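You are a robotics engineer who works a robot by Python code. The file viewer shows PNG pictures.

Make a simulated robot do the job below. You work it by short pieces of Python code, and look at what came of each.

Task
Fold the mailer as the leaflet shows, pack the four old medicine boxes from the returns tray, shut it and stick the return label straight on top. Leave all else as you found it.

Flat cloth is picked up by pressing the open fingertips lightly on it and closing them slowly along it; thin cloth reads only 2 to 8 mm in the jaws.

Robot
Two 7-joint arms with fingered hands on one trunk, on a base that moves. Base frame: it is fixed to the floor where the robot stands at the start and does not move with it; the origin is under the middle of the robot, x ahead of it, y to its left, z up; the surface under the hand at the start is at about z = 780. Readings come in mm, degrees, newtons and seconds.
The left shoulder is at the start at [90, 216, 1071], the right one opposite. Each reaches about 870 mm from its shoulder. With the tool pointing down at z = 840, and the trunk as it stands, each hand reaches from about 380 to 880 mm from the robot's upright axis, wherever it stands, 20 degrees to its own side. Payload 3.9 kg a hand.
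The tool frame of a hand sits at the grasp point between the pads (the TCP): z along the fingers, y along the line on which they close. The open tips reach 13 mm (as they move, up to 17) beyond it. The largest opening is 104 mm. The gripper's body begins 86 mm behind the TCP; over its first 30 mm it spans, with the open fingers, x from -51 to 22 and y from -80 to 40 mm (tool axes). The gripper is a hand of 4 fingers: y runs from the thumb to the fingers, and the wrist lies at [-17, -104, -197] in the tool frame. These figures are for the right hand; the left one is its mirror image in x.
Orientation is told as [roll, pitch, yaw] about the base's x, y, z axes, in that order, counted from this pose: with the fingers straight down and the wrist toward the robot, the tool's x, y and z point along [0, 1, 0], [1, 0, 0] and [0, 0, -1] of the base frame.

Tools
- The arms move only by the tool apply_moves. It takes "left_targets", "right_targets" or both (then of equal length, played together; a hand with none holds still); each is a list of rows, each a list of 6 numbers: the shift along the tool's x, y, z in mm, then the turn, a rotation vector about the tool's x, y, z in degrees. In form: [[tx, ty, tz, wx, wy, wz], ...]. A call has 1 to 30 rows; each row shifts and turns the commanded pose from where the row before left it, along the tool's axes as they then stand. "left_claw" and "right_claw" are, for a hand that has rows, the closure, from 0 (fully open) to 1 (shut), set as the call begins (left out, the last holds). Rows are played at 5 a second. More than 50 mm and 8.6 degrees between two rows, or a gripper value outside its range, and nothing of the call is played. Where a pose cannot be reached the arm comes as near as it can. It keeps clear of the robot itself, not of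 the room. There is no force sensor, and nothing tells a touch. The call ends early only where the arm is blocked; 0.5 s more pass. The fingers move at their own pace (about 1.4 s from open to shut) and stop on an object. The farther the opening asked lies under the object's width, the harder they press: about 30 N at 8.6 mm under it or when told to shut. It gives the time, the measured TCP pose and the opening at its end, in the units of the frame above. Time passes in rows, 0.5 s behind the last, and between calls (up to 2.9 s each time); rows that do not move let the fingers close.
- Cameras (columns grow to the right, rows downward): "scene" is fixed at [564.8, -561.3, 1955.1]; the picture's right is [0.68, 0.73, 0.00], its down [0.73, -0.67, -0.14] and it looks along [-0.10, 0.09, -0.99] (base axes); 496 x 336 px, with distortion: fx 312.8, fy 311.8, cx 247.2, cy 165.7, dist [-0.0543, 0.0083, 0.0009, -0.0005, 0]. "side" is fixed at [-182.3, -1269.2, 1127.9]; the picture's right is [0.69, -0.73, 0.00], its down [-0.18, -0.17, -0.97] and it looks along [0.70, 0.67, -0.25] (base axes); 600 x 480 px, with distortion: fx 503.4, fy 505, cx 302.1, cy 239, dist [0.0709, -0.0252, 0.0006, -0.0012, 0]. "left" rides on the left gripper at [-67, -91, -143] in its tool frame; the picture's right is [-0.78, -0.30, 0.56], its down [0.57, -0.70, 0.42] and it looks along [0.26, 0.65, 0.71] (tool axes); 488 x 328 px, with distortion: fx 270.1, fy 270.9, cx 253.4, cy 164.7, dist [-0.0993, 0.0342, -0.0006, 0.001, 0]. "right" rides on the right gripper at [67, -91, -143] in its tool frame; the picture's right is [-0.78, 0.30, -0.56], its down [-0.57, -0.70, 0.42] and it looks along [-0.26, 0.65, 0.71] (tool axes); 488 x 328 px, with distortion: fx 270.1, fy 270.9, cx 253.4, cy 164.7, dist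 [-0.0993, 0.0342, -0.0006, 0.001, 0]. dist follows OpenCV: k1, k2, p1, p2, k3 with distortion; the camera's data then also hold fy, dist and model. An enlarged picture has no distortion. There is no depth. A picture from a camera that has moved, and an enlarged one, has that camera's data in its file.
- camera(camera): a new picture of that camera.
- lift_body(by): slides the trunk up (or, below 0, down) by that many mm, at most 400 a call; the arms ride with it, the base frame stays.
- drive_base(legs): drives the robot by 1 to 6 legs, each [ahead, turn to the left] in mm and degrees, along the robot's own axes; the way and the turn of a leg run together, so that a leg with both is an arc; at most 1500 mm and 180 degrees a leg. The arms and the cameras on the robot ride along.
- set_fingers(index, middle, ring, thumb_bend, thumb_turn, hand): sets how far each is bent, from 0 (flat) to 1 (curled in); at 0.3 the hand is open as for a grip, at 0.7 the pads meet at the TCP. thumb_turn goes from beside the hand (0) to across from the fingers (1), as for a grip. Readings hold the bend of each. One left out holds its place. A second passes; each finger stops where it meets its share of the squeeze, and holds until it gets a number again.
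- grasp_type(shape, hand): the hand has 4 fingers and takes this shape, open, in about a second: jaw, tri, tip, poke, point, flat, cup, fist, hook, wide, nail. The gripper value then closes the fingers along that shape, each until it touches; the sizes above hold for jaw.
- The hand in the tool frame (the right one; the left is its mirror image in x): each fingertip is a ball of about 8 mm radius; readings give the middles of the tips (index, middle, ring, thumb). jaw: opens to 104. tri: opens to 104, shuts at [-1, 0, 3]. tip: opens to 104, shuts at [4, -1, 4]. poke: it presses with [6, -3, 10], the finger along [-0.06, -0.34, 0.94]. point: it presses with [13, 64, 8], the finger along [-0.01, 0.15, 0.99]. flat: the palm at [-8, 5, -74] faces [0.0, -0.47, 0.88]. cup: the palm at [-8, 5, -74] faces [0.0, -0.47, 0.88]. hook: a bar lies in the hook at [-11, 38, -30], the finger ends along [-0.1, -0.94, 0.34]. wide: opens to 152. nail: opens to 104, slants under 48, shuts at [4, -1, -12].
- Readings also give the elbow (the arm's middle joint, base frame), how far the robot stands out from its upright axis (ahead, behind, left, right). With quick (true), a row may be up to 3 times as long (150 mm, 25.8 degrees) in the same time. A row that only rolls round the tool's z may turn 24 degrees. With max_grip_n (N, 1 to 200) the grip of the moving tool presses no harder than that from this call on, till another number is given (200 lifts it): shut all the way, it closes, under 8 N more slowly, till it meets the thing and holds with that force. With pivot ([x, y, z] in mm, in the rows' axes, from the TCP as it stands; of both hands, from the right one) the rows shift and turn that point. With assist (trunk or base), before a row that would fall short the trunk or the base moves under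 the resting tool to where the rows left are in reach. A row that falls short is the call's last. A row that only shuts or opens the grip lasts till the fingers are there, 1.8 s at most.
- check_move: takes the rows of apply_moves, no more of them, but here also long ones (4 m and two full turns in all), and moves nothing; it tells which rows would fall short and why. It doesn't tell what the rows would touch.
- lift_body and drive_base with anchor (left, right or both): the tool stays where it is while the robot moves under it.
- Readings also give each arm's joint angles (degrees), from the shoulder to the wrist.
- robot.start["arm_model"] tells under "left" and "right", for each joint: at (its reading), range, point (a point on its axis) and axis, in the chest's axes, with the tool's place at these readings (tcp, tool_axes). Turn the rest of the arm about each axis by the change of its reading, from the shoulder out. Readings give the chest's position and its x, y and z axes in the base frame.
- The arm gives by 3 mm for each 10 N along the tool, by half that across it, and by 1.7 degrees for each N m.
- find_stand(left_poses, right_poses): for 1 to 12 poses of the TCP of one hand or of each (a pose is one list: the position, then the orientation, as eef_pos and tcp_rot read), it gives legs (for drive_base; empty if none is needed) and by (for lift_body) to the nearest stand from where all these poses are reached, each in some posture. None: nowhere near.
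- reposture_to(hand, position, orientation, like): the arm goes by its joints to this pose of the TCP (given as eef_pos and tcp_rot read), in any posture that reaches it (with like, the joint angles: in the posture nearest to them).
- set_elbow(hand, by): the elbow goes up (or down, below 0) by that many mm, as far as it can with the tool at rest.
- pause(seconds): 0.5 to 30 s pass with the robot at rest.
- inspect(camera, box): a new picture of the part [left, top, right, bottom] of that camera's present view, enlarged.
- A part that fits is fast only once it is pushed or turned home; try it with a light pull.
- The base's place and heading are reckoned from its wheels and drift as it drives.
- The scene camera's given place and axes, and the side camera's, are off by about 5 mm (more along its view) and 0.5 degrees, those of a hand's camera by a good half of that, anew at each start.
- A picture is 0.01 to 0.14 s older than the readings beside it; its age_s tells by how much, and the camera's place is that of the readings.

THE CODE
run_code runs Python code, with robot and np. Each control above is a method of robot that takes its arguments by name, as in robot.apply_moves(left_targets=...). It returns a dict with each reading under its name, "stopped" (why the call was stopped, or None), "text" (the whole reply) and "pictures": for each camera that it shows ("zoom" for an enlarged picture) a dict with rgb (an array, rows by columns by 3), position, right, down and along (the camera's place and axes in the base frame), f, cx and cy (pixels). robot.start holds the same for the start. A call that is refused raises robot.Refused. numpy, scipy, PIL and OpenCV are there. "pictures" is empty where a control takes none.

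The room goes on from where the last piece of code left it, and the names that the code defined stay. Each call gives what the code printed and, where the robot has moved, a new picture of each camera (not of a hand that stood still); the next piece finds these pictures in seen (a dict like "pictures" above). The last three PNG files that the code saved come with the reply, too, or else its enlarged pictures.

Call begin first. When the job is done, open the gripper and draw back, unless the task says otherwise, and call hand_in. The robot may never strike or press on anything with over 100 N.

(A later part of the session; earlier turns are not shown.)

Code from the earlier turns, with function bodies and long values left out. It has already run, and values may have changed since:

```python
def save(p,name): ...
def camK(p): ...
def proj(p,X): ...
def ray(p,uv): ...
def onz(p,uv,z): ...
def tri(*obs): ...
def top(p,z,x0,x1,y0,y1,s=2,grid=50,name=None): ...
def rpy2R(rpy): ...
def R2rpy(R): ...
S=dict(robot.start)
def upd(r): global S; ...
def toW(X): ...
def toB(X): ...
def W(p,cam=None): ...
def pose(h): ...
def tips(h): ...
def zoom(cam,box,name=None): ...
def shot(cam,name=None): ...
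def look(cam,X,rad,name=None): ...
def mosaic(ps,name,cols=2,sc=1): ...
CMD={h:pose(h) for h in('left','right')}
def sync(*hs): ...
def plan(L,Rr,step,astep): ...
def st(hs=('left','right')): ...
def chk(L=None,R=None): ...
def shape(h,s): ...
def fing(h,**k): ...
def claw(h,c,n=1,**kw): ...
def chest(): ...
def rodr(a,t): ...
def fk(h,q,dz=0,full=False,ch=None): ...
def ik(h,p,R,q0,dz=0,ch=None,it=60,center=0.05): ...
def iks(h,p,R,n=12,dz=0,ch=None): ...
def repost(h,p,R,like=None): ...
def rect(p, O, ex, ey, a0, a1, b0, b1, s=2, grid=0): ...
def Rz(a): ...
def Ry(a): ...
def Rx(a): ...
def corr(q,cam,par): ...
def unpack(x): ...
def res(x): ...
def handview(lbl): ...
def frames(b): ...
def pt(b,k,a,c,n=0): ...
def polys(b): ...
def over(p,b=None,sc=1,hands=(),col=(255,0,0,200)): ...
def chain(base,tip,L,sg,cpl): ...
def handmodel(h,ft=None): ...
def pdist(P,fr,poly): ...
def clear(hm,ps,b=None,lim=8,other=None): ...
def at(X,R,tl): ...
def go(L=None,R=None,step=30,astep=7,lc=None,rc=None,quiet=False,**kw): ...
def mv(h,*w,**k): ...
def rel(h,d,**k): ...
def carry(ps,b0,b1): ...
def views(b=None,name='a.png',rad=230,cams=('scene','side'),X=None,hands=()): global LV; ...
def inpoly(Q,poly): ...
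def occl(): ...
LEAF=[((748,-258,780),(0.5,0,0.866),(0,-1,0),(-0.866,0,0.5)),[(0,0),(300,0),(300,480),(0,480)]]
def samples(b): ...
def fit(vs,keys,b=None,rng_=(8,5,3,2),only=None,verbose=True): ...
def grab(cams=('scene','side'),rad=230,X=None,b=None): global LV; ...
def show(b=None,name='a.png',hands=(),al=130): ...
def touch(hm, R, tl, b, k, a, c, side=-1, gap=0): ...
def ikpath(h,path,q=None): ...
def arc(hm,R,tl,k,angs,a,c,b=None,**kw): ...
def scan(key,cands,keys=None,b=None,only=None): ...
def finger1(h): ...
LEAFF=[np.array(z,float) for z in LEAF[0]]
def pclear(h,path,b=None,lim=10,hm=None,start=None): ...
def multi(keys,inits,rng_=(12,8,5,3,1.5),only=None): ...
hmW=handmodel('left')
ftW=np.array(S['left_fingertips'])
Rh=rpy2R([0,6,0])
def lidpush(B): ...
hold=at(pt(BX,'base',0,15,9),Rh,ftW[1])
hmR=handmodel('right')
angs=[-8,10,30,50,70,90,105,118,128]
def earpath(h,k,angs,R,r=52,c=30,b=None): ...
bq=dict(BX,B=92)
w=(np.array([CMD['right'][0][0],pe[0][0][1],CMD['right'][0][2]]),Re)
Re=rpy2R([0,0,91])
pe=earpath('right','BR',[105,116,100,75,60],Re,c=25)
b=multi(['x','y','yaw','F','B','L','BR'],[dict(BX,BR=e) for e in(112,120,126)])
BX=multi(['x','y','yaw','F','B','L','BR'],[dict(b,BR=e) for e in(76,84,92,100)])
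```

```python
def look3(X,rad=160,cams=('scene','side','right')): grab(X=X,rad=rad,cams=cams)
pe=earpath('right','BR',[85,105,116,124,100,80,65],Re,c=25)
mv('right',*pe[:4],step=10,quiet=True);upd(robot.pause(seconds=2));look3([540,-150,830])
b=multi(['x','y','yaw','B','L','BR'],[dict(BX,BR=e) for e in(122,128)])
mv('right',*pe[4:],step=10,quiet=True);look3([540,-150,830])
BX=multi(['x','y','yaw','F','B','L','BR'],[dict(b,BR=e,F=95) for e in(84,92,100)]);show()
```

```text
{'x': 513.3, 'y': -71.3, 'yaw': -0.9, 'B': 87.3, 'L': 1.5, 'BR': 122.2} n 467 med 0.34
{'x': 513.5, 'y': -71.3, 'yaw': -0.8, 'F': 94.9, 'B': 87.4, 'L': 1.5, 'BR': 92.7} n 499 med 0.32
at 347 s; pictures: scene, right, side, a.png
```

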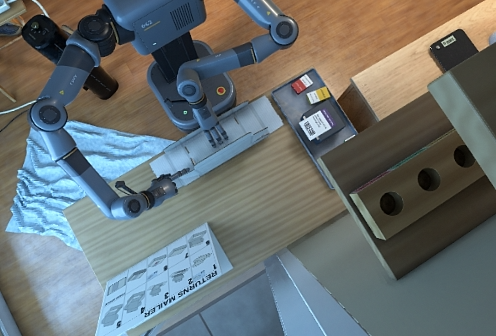

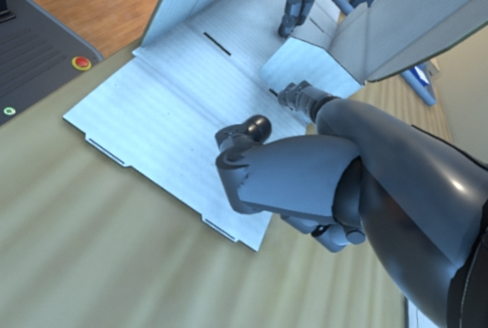

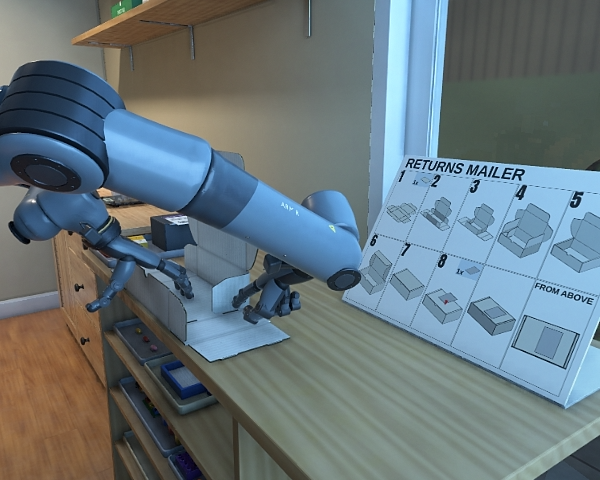

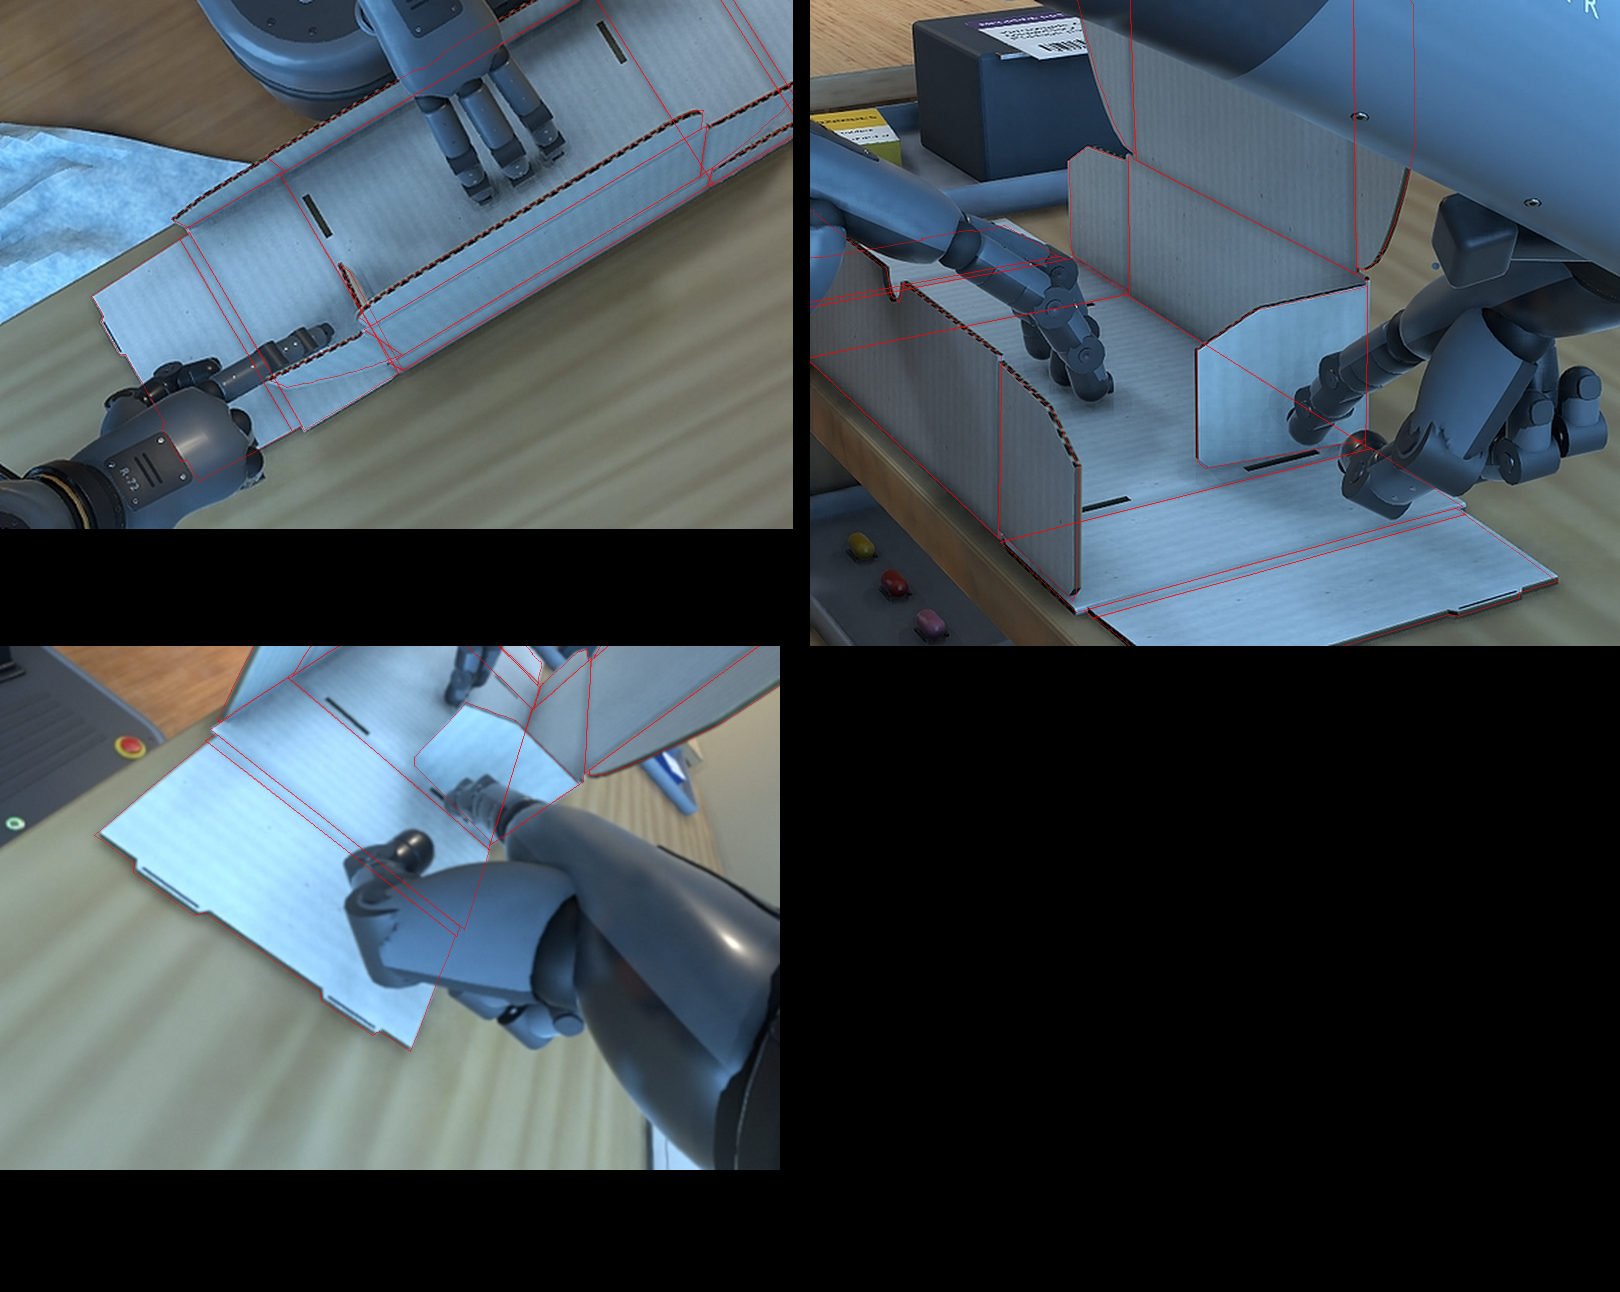

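```python
Re=rpy2R([0,0,88])
angs=[-10,10,30,50,70,90,105,119]
pe=earpath('right','FR',angs,Re,c=25,b=dict(BX,F=92))
w1=(CMD['right'][0]+[0,-75,5],Re);w2=(np.array([pe[0][0][0],w1[0][1],pe[0][0][2]]),Re)
print(pclear('right',[w1,w2,pe[0]]));print([clear(hmR,p,dict(BX,F=92,FR=t),other=(hmW,pose('left'))) for t,p in zip(angs,pe)]);print(chk(R=[w1,w2]+pe)[:90])
```

```text
{}
[{'FR': ('idx2', -0.2)}, {'FR': ('idx2', -0.3)}, {'FR': ('idxT', 0.6)}, {'FR': ('idxT', 1.0)}, {'FR': ('idxT', 1.2)}, {'FR': ('idxT', 1.3)}, {'FR': ('idxT', 1.3)}, {'FR': ('idxT', 1.1)}]
every row is in reach
right fingertips at the last pose, as now bent (base frame): [[283.0
at 347 s; pictures: scene, side
```

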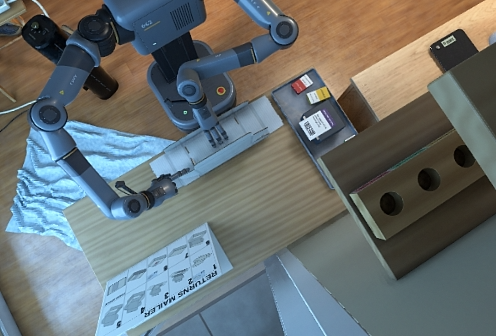

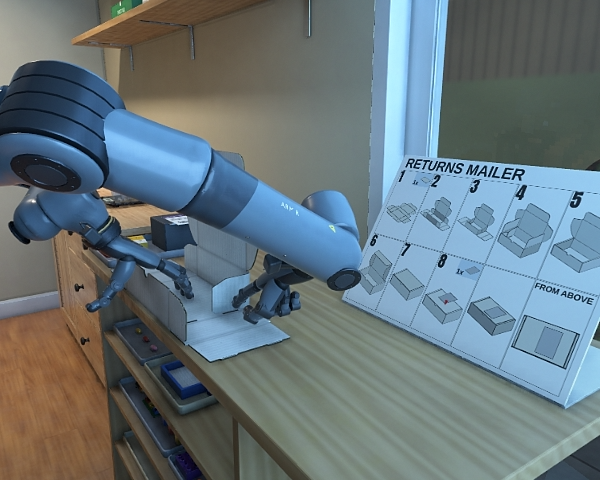

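```python
mv('right',w1,w2,quiet=True);sync('right');mv('right',pe[0],quiet=True);mv('right',*pe[1:],step=8);upd(robot.pause(seconds=2));look3([510,-150,830])
b=multi(['x','y','yaw','F','B','L','BR','FR'],[dict(BX,F=f,FR=e) for f in(89,93) for e in(112,122)]);show(b,'b.png')
pe=earpath('right','FR',[100,80,65],Re,c=25,b=b)
mv('right',*pe,step=10,quiet=True);look3([510,-150,830])
BX=multi(['x','y','yaw','F','B','L','BR','FR'],[dict(b,FR=e) for e in(76,84,92,100)]);show()
```

```text
right p [ 502.5 -263.5  778.3] rpy [ 0. -0. 88.] err [ 0.8 -0.4 -0.5] [ 0.1 -0.   0.3] w 52.9 bend [0.05, 1.0, 1.0, 1.0, 0.51] q [  89   86 -118   94  -27   53   79]
{'x': 516.0, 'y': -71.5, 'yaw': -0.3, 'F': 89.1, 'B': 87.8, 'L': 1.0, 'BR': 89.5, 'FR': 121.7} n 466 med 0.33
{'x': 515.9, 'y': -71.9, 'yaw': -0.3, 'F': 89.1, 'B': 87.9, 'L': 1.0, 'BR': 90.2, 'FR': 91.2} n 478 med 0.35
at 360 s; pictures: scene, right, side, b.png, a.png
```

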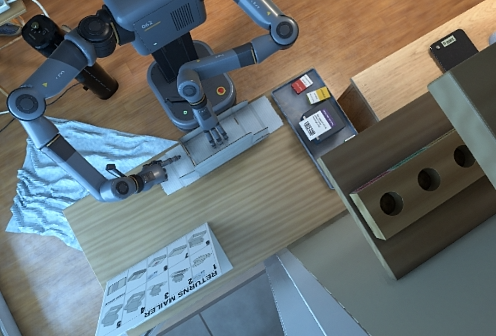

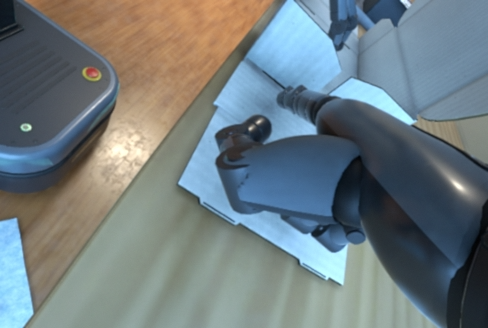

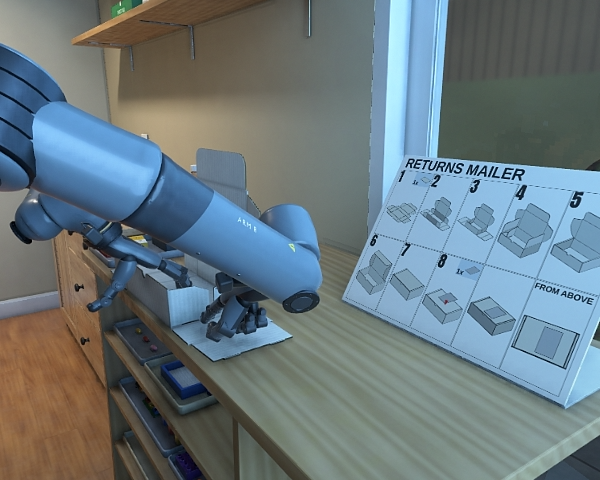

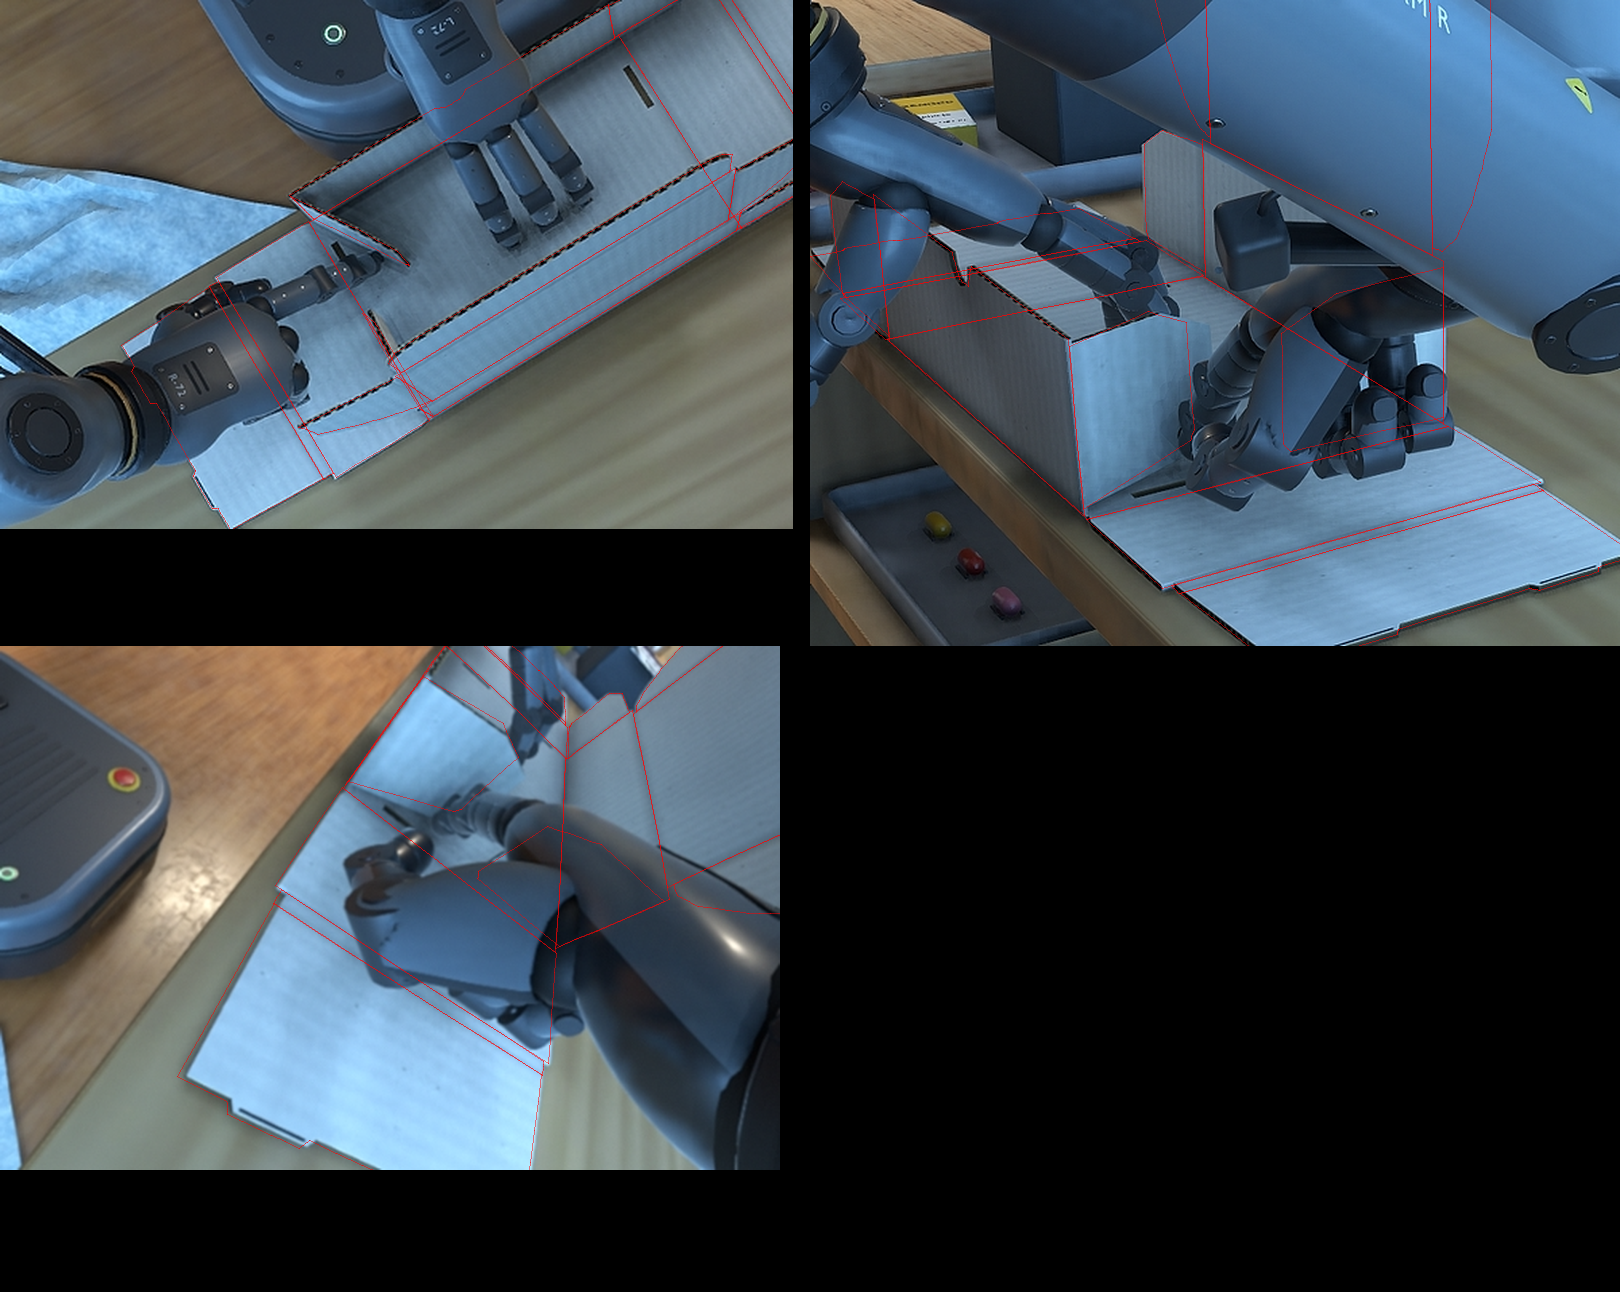

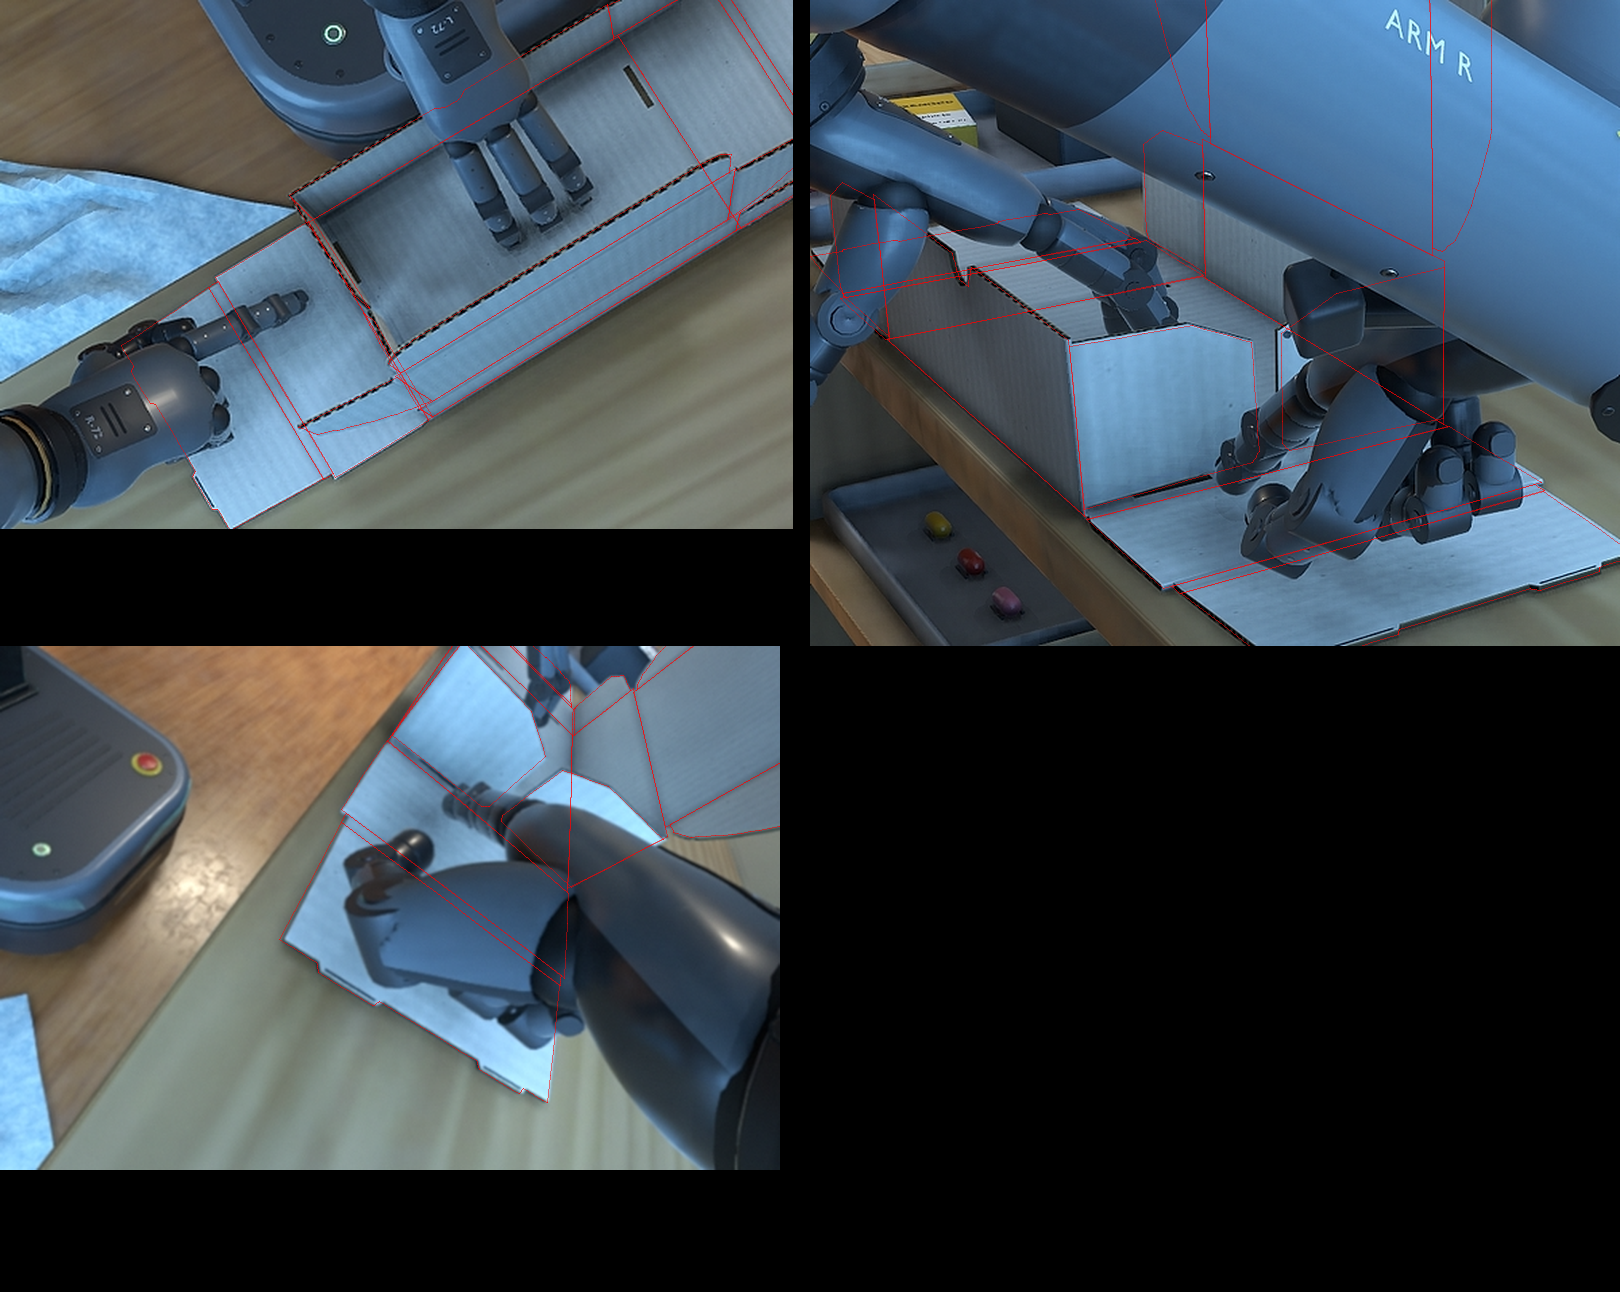

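```python
mv('right',(CMD['right'][0]+[-10,-50,110],CMD['right'][1]),quiet=True)
rel('left',[0,0,15],step=8,quiet=True);rel('left',[-15,0,90],quiet=True)
mv('left',([440,120,900],rpy2R([0,0,-45])),quiet=True)
upd(robot.lift_body(by=80));sync()
finger1('left');shape('right','jaw');claw('right',0.5,3);print(S['right_fingertips'])
print(chk(R=[([440,-170,930],rpy2R([0,0,0])),([441,-72,817],rpy2R([0,0,0])),([460,-160,825],rpy2R([0,0,0]))]))
st()
```

```text
[[-16.3, 96.1, -24.7], [11.2, -6.6, -56.2], [30.0, -10.1, -60.5], [-31.8, 35.1, -37.9]]
[[9.6, 32.2, 4.2], [-11.8, 34.3, 3.8], [-32.5, 34.3, -0.4], [0.3, -35.7, 3.6]]
right hand would fall short: row 1, 2, 3 (row 1: joint 5, 6, 7 at its end (1 is at the shoulder); short by 20.0 mm and 8.0 degrees; another posture of the arm reaches the last pose; with assist the robot looks for a place from which the rows are in reach)
right fingertips at the last pose, as now bent (base frame): [[291.0, -567.0, 824.0], [288.0, -587.0, 824.0], [284.0, -608.0, 827.0], [222.0, -563.0, 825.0]]
left p [440.1 118.9 978.1] rpy [ -0.   0. -45.] err [ 0.9  0.5 -0.6] [-0.1 -0.1 -0. ] w 48.8 bend [0.0, 1.0, 0.99, 1.0, 0.51] q [  24   37  -11  143   58 -103   16]
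right p [ 487.4 -366.3  963.5] rpy [-0. -0. 88.] err [-0.9  0.7  2.3] [ 0.1 -0.  -0. ] w 51.2 bend [0.5, 0.5, 0.5, 0.5, 1.0] q [  99   99 -117   86  -31   75   79]
at 375 s; pictures: scene, right, left, side
```

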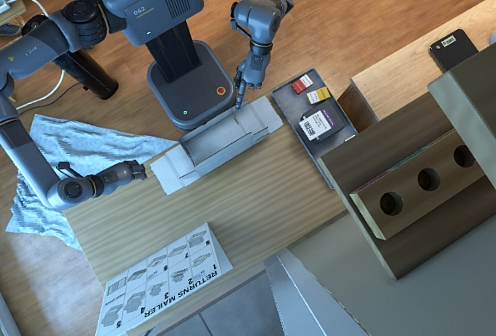

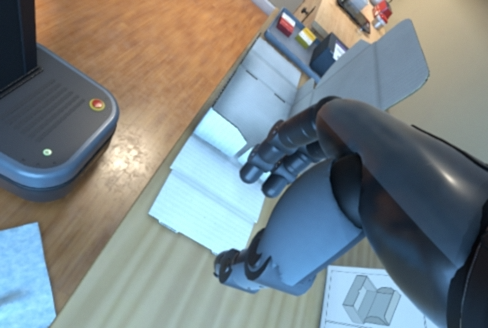

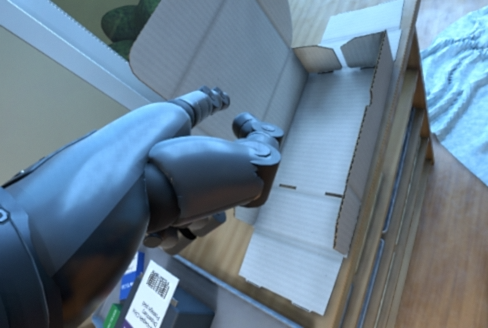

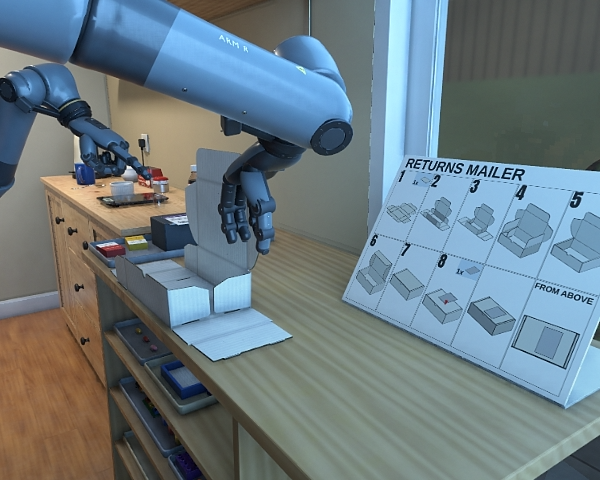

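```python
def jpath(h,q1,n=9):
    q0=np.array(S[h+'_joint angles']);hm=handmodel(h)
    for a in np.linspace(0,1,n):
        P,R,pts,_=fk(h,q0+(np.array(q1)-q0)*a,full=True); Q=P+hm[0]@R.T
        print(P.round(),'wr',pts[5].round(),'el',pts[3].round(),clear(hm,(P,R),lim=60),'leaf',round((pdist(Q,LEAFF,LEAF[1])-hm[1]).min()))
PR=np.array([490,-380,980.]);RR=rpy2R([0,0,40])
so=iks('right',PR,RR)
for o in so: print(o[0].round(),round(o[1]),o[2].round())
for o in iks('right',[441,-72,817],rpy2R([0,0,0])): print('   ',o[0].round(),round(o[1]),o[2].round())
```

```text
[-21. 101.  16.  96. -54.  57. 134.] 38 [  81. -506. 1175.]
[ 49. 115. -64. 103. -39.  48. 125.] 32 [  82. -490. 1230.]
[ -7.  84.  21. 117. 101. -70. -17.] 27 [  81. -510. 1094.]
[ 13. 121. -33. 103. -26.  44. 118.] 26 [  86. -475. 1259.]
[125.   6. 130. 120.  98.  90.  45.] 17 [ 331. -136. 1283.]
    [  0.  10. -40. 129. -16. -95.  37.] 15 [  93. -253.  831.]
at 375 s; pictures: none, as the robot has not moved
```

```python
shape('left','jaw');claw('left',0.5,3)
mv('right',([480,-470,960],rpy2R([0,0,80])),quiet=True)
grab(X=[540,-90,860],rad=230);BX=multi(['x','y','yaw','F','B','L','BR','FR'],[BX])
Rg=rpy2R([0,0,BX['yaw']]);g=pt(BX,'F',40,0)
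path=[(g+[0,60,110],rpy2R([0,0,-15])),(g+[0,0,55],Rg)];print(pclear('left',path),chk(L=path+[(g,Rg),(g+[35,-90,10],Rg)])[:200])
```

```text
{'x': 515.7, 'y': -71.3, 'yaw': -0.3, 'F': 89.2, 'B': 87.5, 'L': 1.3, 'BR': 92.7, 'FR': 88.1} n 634 med 0.4
{} every row is in reach
left fingertips at the last pose, as now bent (base frame): [[303.0, -590.0, 828.0], [308.0, -570.0, 828.0], [312.0, -549.0, 832.0], [238.0, -566.0, 829.0]]
at 379 s; pictures: scene, right, side, 521_zoom.png, 523_zoom.png
```

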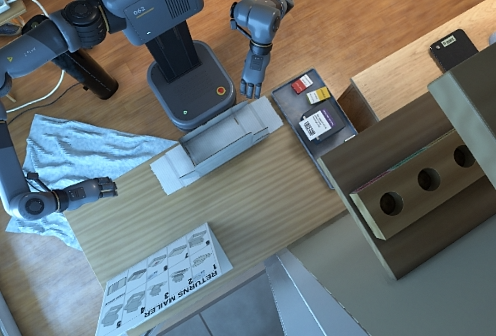

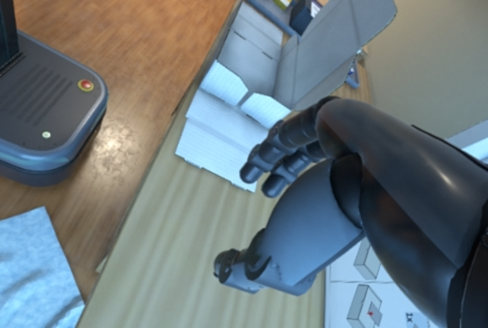

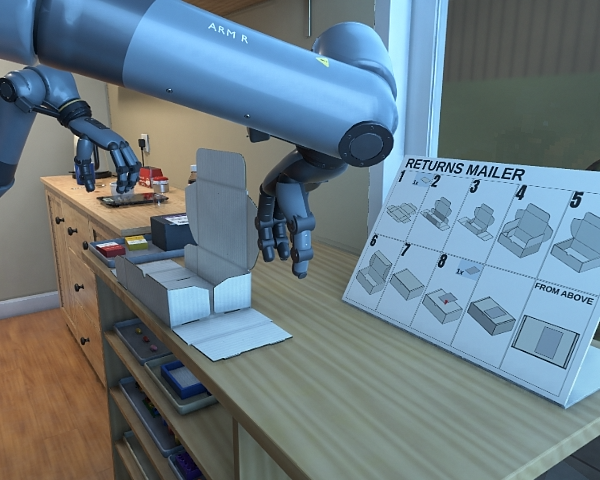

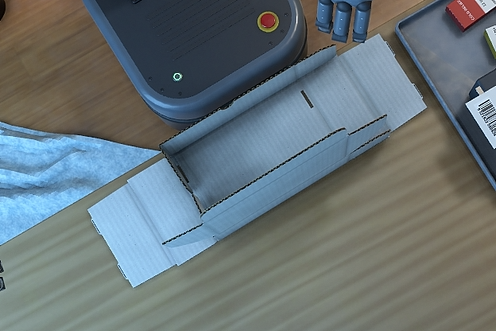

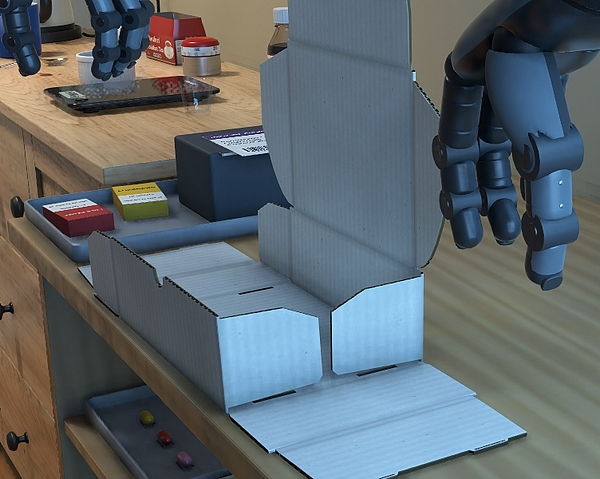

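```python
mv('left',*path,quiet=True);sync('left');mv('left',(g,Rg),step=15)
claw('left',1,3,max_grip_n=18);claw('left',1,2)
rel('left',[0,0,3],quiet=True)
mv('left',(g+[34,-95,3],rpy2R([0,0,-4])),step=8)
grab(X=[560,-160,860],rad=230);b=multi(['x','y','yaw','F','B','L','BR','FR'],[dict(BX,x=549,y=-166+1.3*t,yaw=t) for t in(0,4,8)]);show(b)
```

```text
left p [439.5 -69.9 821.3] rpy [ 0.  0. -1.] err [-1.3  1.  -0.2] [ 0.1  0.2 -0.5] w 51.3 bend [0.5, 0.5, 0.5, 0.51, 1.0] q [  35   16  -66  117    2 -103   76]
left p [ 474.5 -167.5  823. ] rpy [-0.  1. -4.] err [-0.2 -1.6 -1.5] [-0.4  0.6 -0.2] w 0.0 bend [0.71, 0.71, 0.72, 0.68, 1.0] q [ 54   7 -71  98  16 -96  84]
{'x': 544.9, 'y': -167.0, 'yaw': 0.9, 'F': 91.4, 'B': 87.0, 'L': 1.1, 'BR': 93.1, 'FR': 88.3} n 549 med 0.42
at 389 s; pictures: scene, left, side, a.png
```

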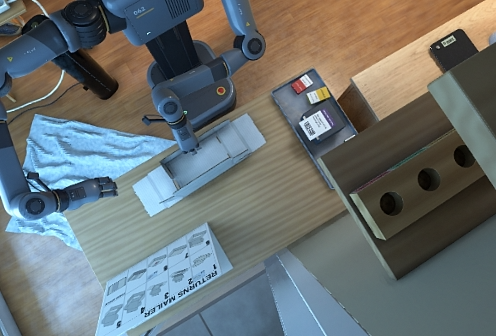

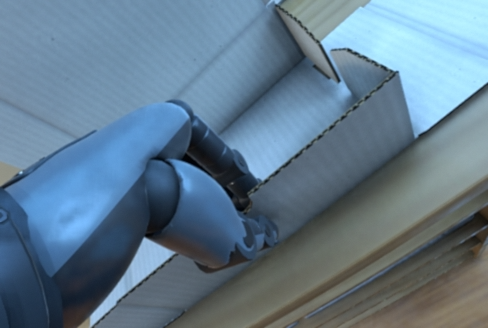

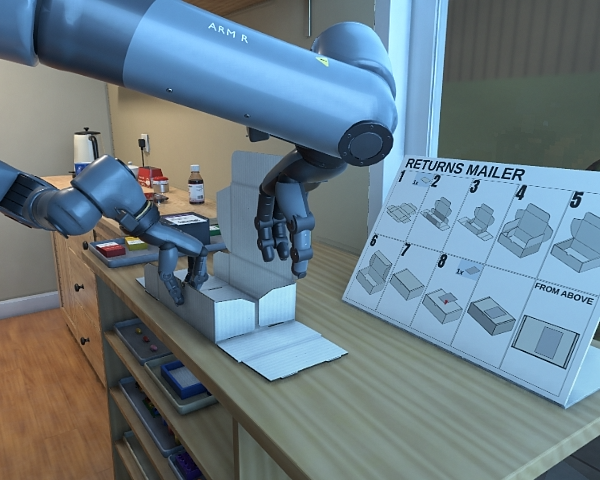

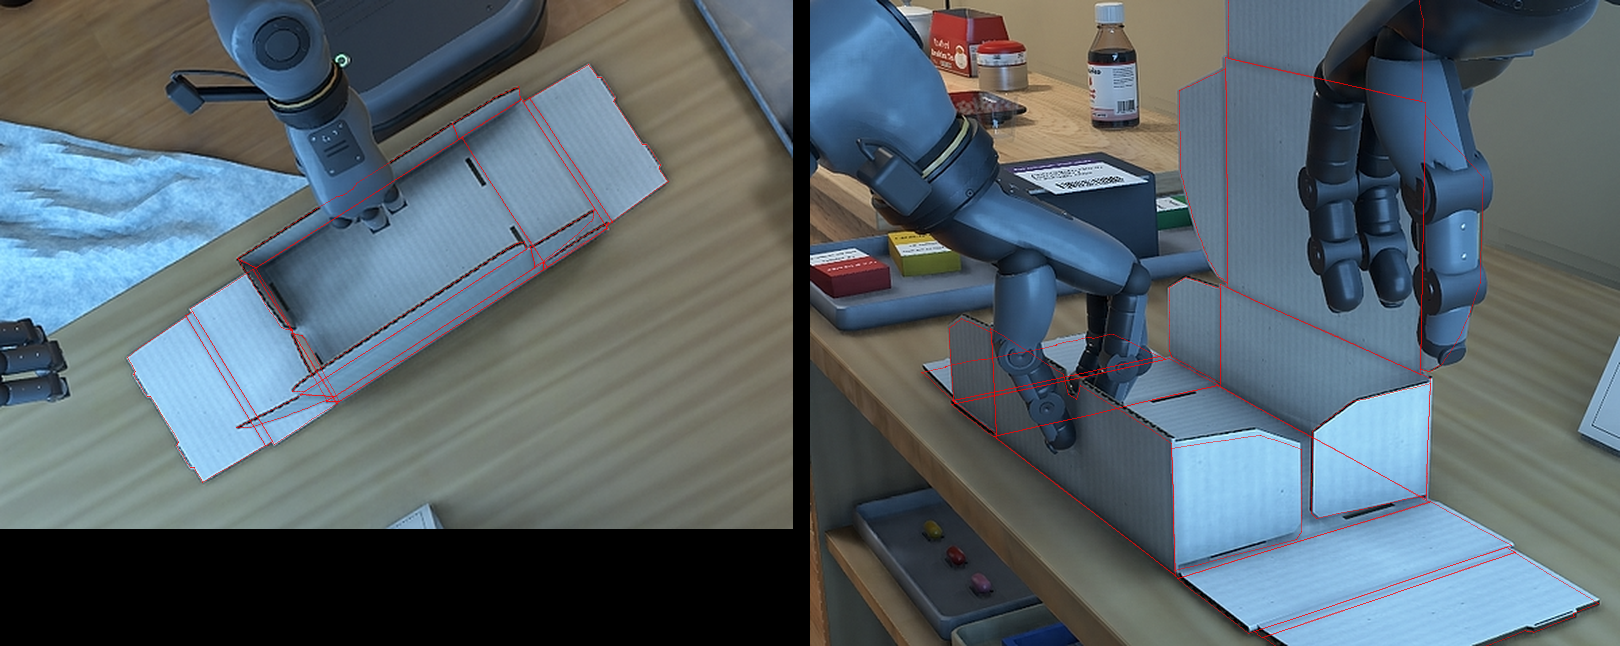

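```python
rel('left',[0,0,-2],quiet=True);claw('left',0.55,3,max_grip_n=200);rel('left',[0,0,60],quiet=True)
mv('left',([470,20,930],rpy2R([0,0,-60])),quiet=True);finger1('left');shape('right','wide');claw('right',0,3)
grab(X=[560,-160,860],rad=230,cams=('scene','side','left'));BX=multi(['x','y','yaw','F','B','L','BR','FR'],[dict(b,F=f) for f in(84,88,92)])
hmR=handmodel('right');ftR=np.array(S['right_fingertips']);hmL=handmodel('left');ftL=np.array(S['left_fingertips'])
Rh=rpy2R([0,3,90+BX['yaw']]);hold=at(pt(BX,'base',0,-35,9),Rh,ftR[1]);up=(hold[0]+[0,0,85],Rh)
print(pclear('right',[up,hold]),chk(R=[up,hold])[:60])
Re=rpy2R([0,0,-89]);angs=[-10,10,30,50,70,90,105,119]
for k in('BL','FL'):
    pe=earpath('left',k,angs,Re,c=25);print([clear(hmL,p,dict(BX,**{k:t}),other=(hmR,hold)) for t,p in zip(angs,pe)])
    w=(pe[0][0]+[0,55,20],Re);w0=(np.array([520,w[0][1],880]),Re);print(pclear('left',[w0,w,pe[0]]),chk(L=[w0,w]+pe)[:150])
```

```text
[[-16.1, 95.0, -23.7], [11.2, -6.9, -55.9], [30.1, -8.7, -60.5], [-30.9, 36.8, -37.9]]
{'x': 544.2, 'y': -167.2, 'yaw': 0.7, 'F': 91.2, 'B': 88.2, 'L': 0.5, 'BR': 90.9, 'FR': 89.2} n 824 med 0.46
{'base': (1, ('midT', -0.5)), 'IR': (1, ('thT', 9.8)), 'table': (1, ('midT', 2.5))} every row is in reach
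right fingertips at the last pose, as 
[{'BL': ('idx2', -0.2)}, {'BL': ('idxT', -0.0)}, {'BL': ('idxT', -0.0)}, {'BL': ('idxT', -0.0)}, {'BL': ('idxT', -0.0)}, {'BL': ('idxT', -0.0)}, {'BL': ('idxT', -0.0)}, {'BL': ('idxT', -0.0)}]
{} every row is in reach
left fingertips at the last pose, as now bent (base frame): [[380.0, -505.0, 807.0], [426.0, -410.0, 838.0], [445.0, -411.0, 843
[{'FL': ('idx2', -0.1)}, {'FL': ('idx2', -0.1)}, {'FL': ('idxT', -0.0)}, {'FL': ('idxT', -0.0)}, {'FL': ('idxT', -0.0)}, {'FL': ('idxT', -0.0)}, {'FL': ('idxT', -0.0)}, {'FL': ('idxT', -0.0)}]
{} every row is in reach
left fingertips at the last pose, as now bent (base frame): [[332.0, -495.0, 804.0], [378.0, -400.0, 836.0], [397.0, -402.0, 841
at 400 s; pictures: scene, right, left, side, 548_zoom.png, 550_zoom.png
```

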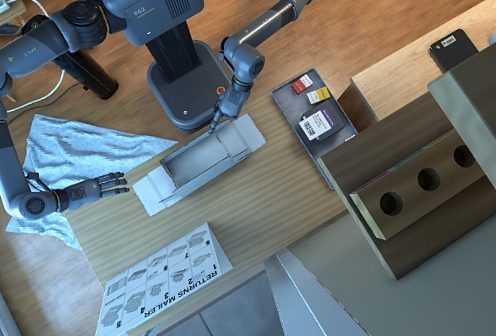

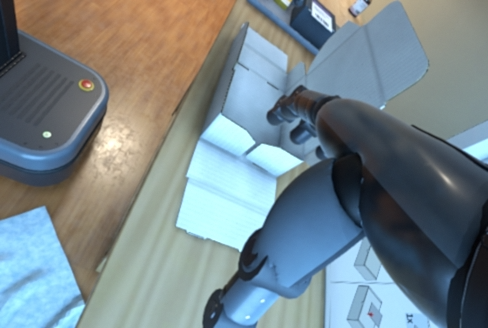

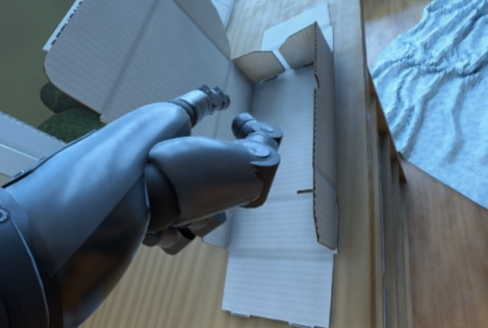

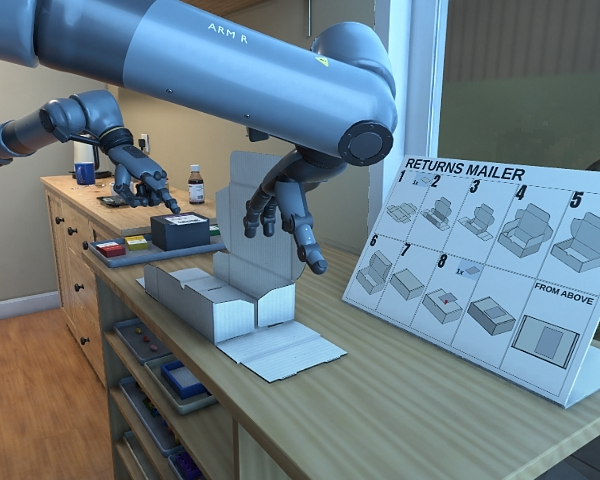

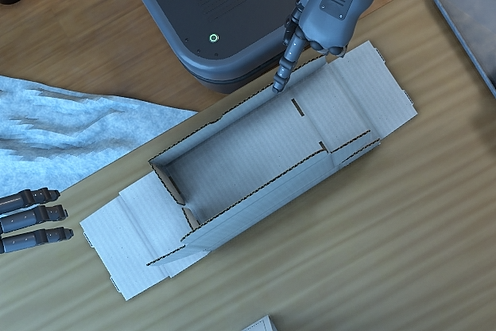

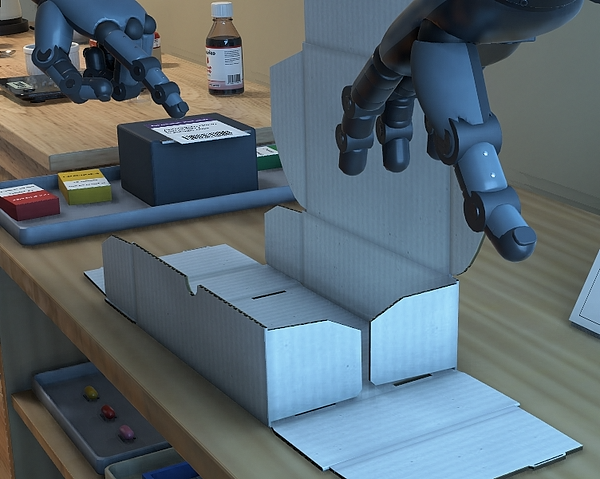

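```python
mv('right',up,quiet=True);sync('right');mv('right',(hold[0]+[0,0,6],Rh),step=20,quiet=True);mv('right',(hold[0]+[0,0,-9],Rh),step=5)
def doear(h,k,Re,X,top_=119,cams=('scene','side')):
    global BX
    sgn=1 if h=='left' else -1
    pe=earpath(h,k,[-10,10,30,50,70,90,105,top_],Re,c=25);w=(pe[0][0]+[0,55*sgn,20],Re);w0=(np.array([CMD[h][0][0],w[0][1],max(CMD[h][0][2],w[0][2])]),Re)
    print(pclear(h,[w0,w,pe[0]]))
    mv(h,w0,w,quiet=True);sync(h);mv(h,pe[0],quiet=True);mv(h,*pe[1:],step=8);upd(robot.pause(seconds=2));look3(X,cams=cams+(h,))
    b=multi(['x','y','yaw','F','B','L',k],[dict(BX,**{k:e}) for e in(112,119,126)])
    mv(h,*earpath(h,k,[100,80,65],Re,c=25,b=b),step=10,quiet=True);look3(X,cams=cams+(h,))
    BX=multi(['x','y','yaw','F','B','L',k],[dict(b,**{k:e}) for e in(76,84,92,100)]);show()
doear('left','BL',Re,[560,-80,830])
```

```text
right p [ 536.8 -285.2  778.6] rpy [-1.  2. 90.] err [2.  1.4 4.8] [ 1.2 -0.6 -0.2] w 151.0 bend [0.14, 0.15, 0.12, 0.0, 0.96] q [  80   74 -116   79  -22   53   70]
{}
left p [582.7  24.4 784.3] rpy [ -0.  -0. -89.] err [ 0.1  0.4 -0.1] [-0.2 -0.  -0.1] w 47.7 bend [0.0, 1.0, 1.0, 1.0, 0.52] q [ 53  37 -53  86  89 -64 -44]
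{'x': 544.1, 'y': -167.7, 'yaw': 0.7, 'F': 91.5, 'B': 86.7, 'L': 0.7, 'BL': 126.9} n 439 med 0.33
{'x': 544.3, 'y': -167.0, 'yaw': 0.7, 'F': 91.4, 'B': 85.7, 'L': 2.2, 'BL': 88.4} n 466 med 0.34
at 418 s; pictures: scene, right, left, side, a.png
```

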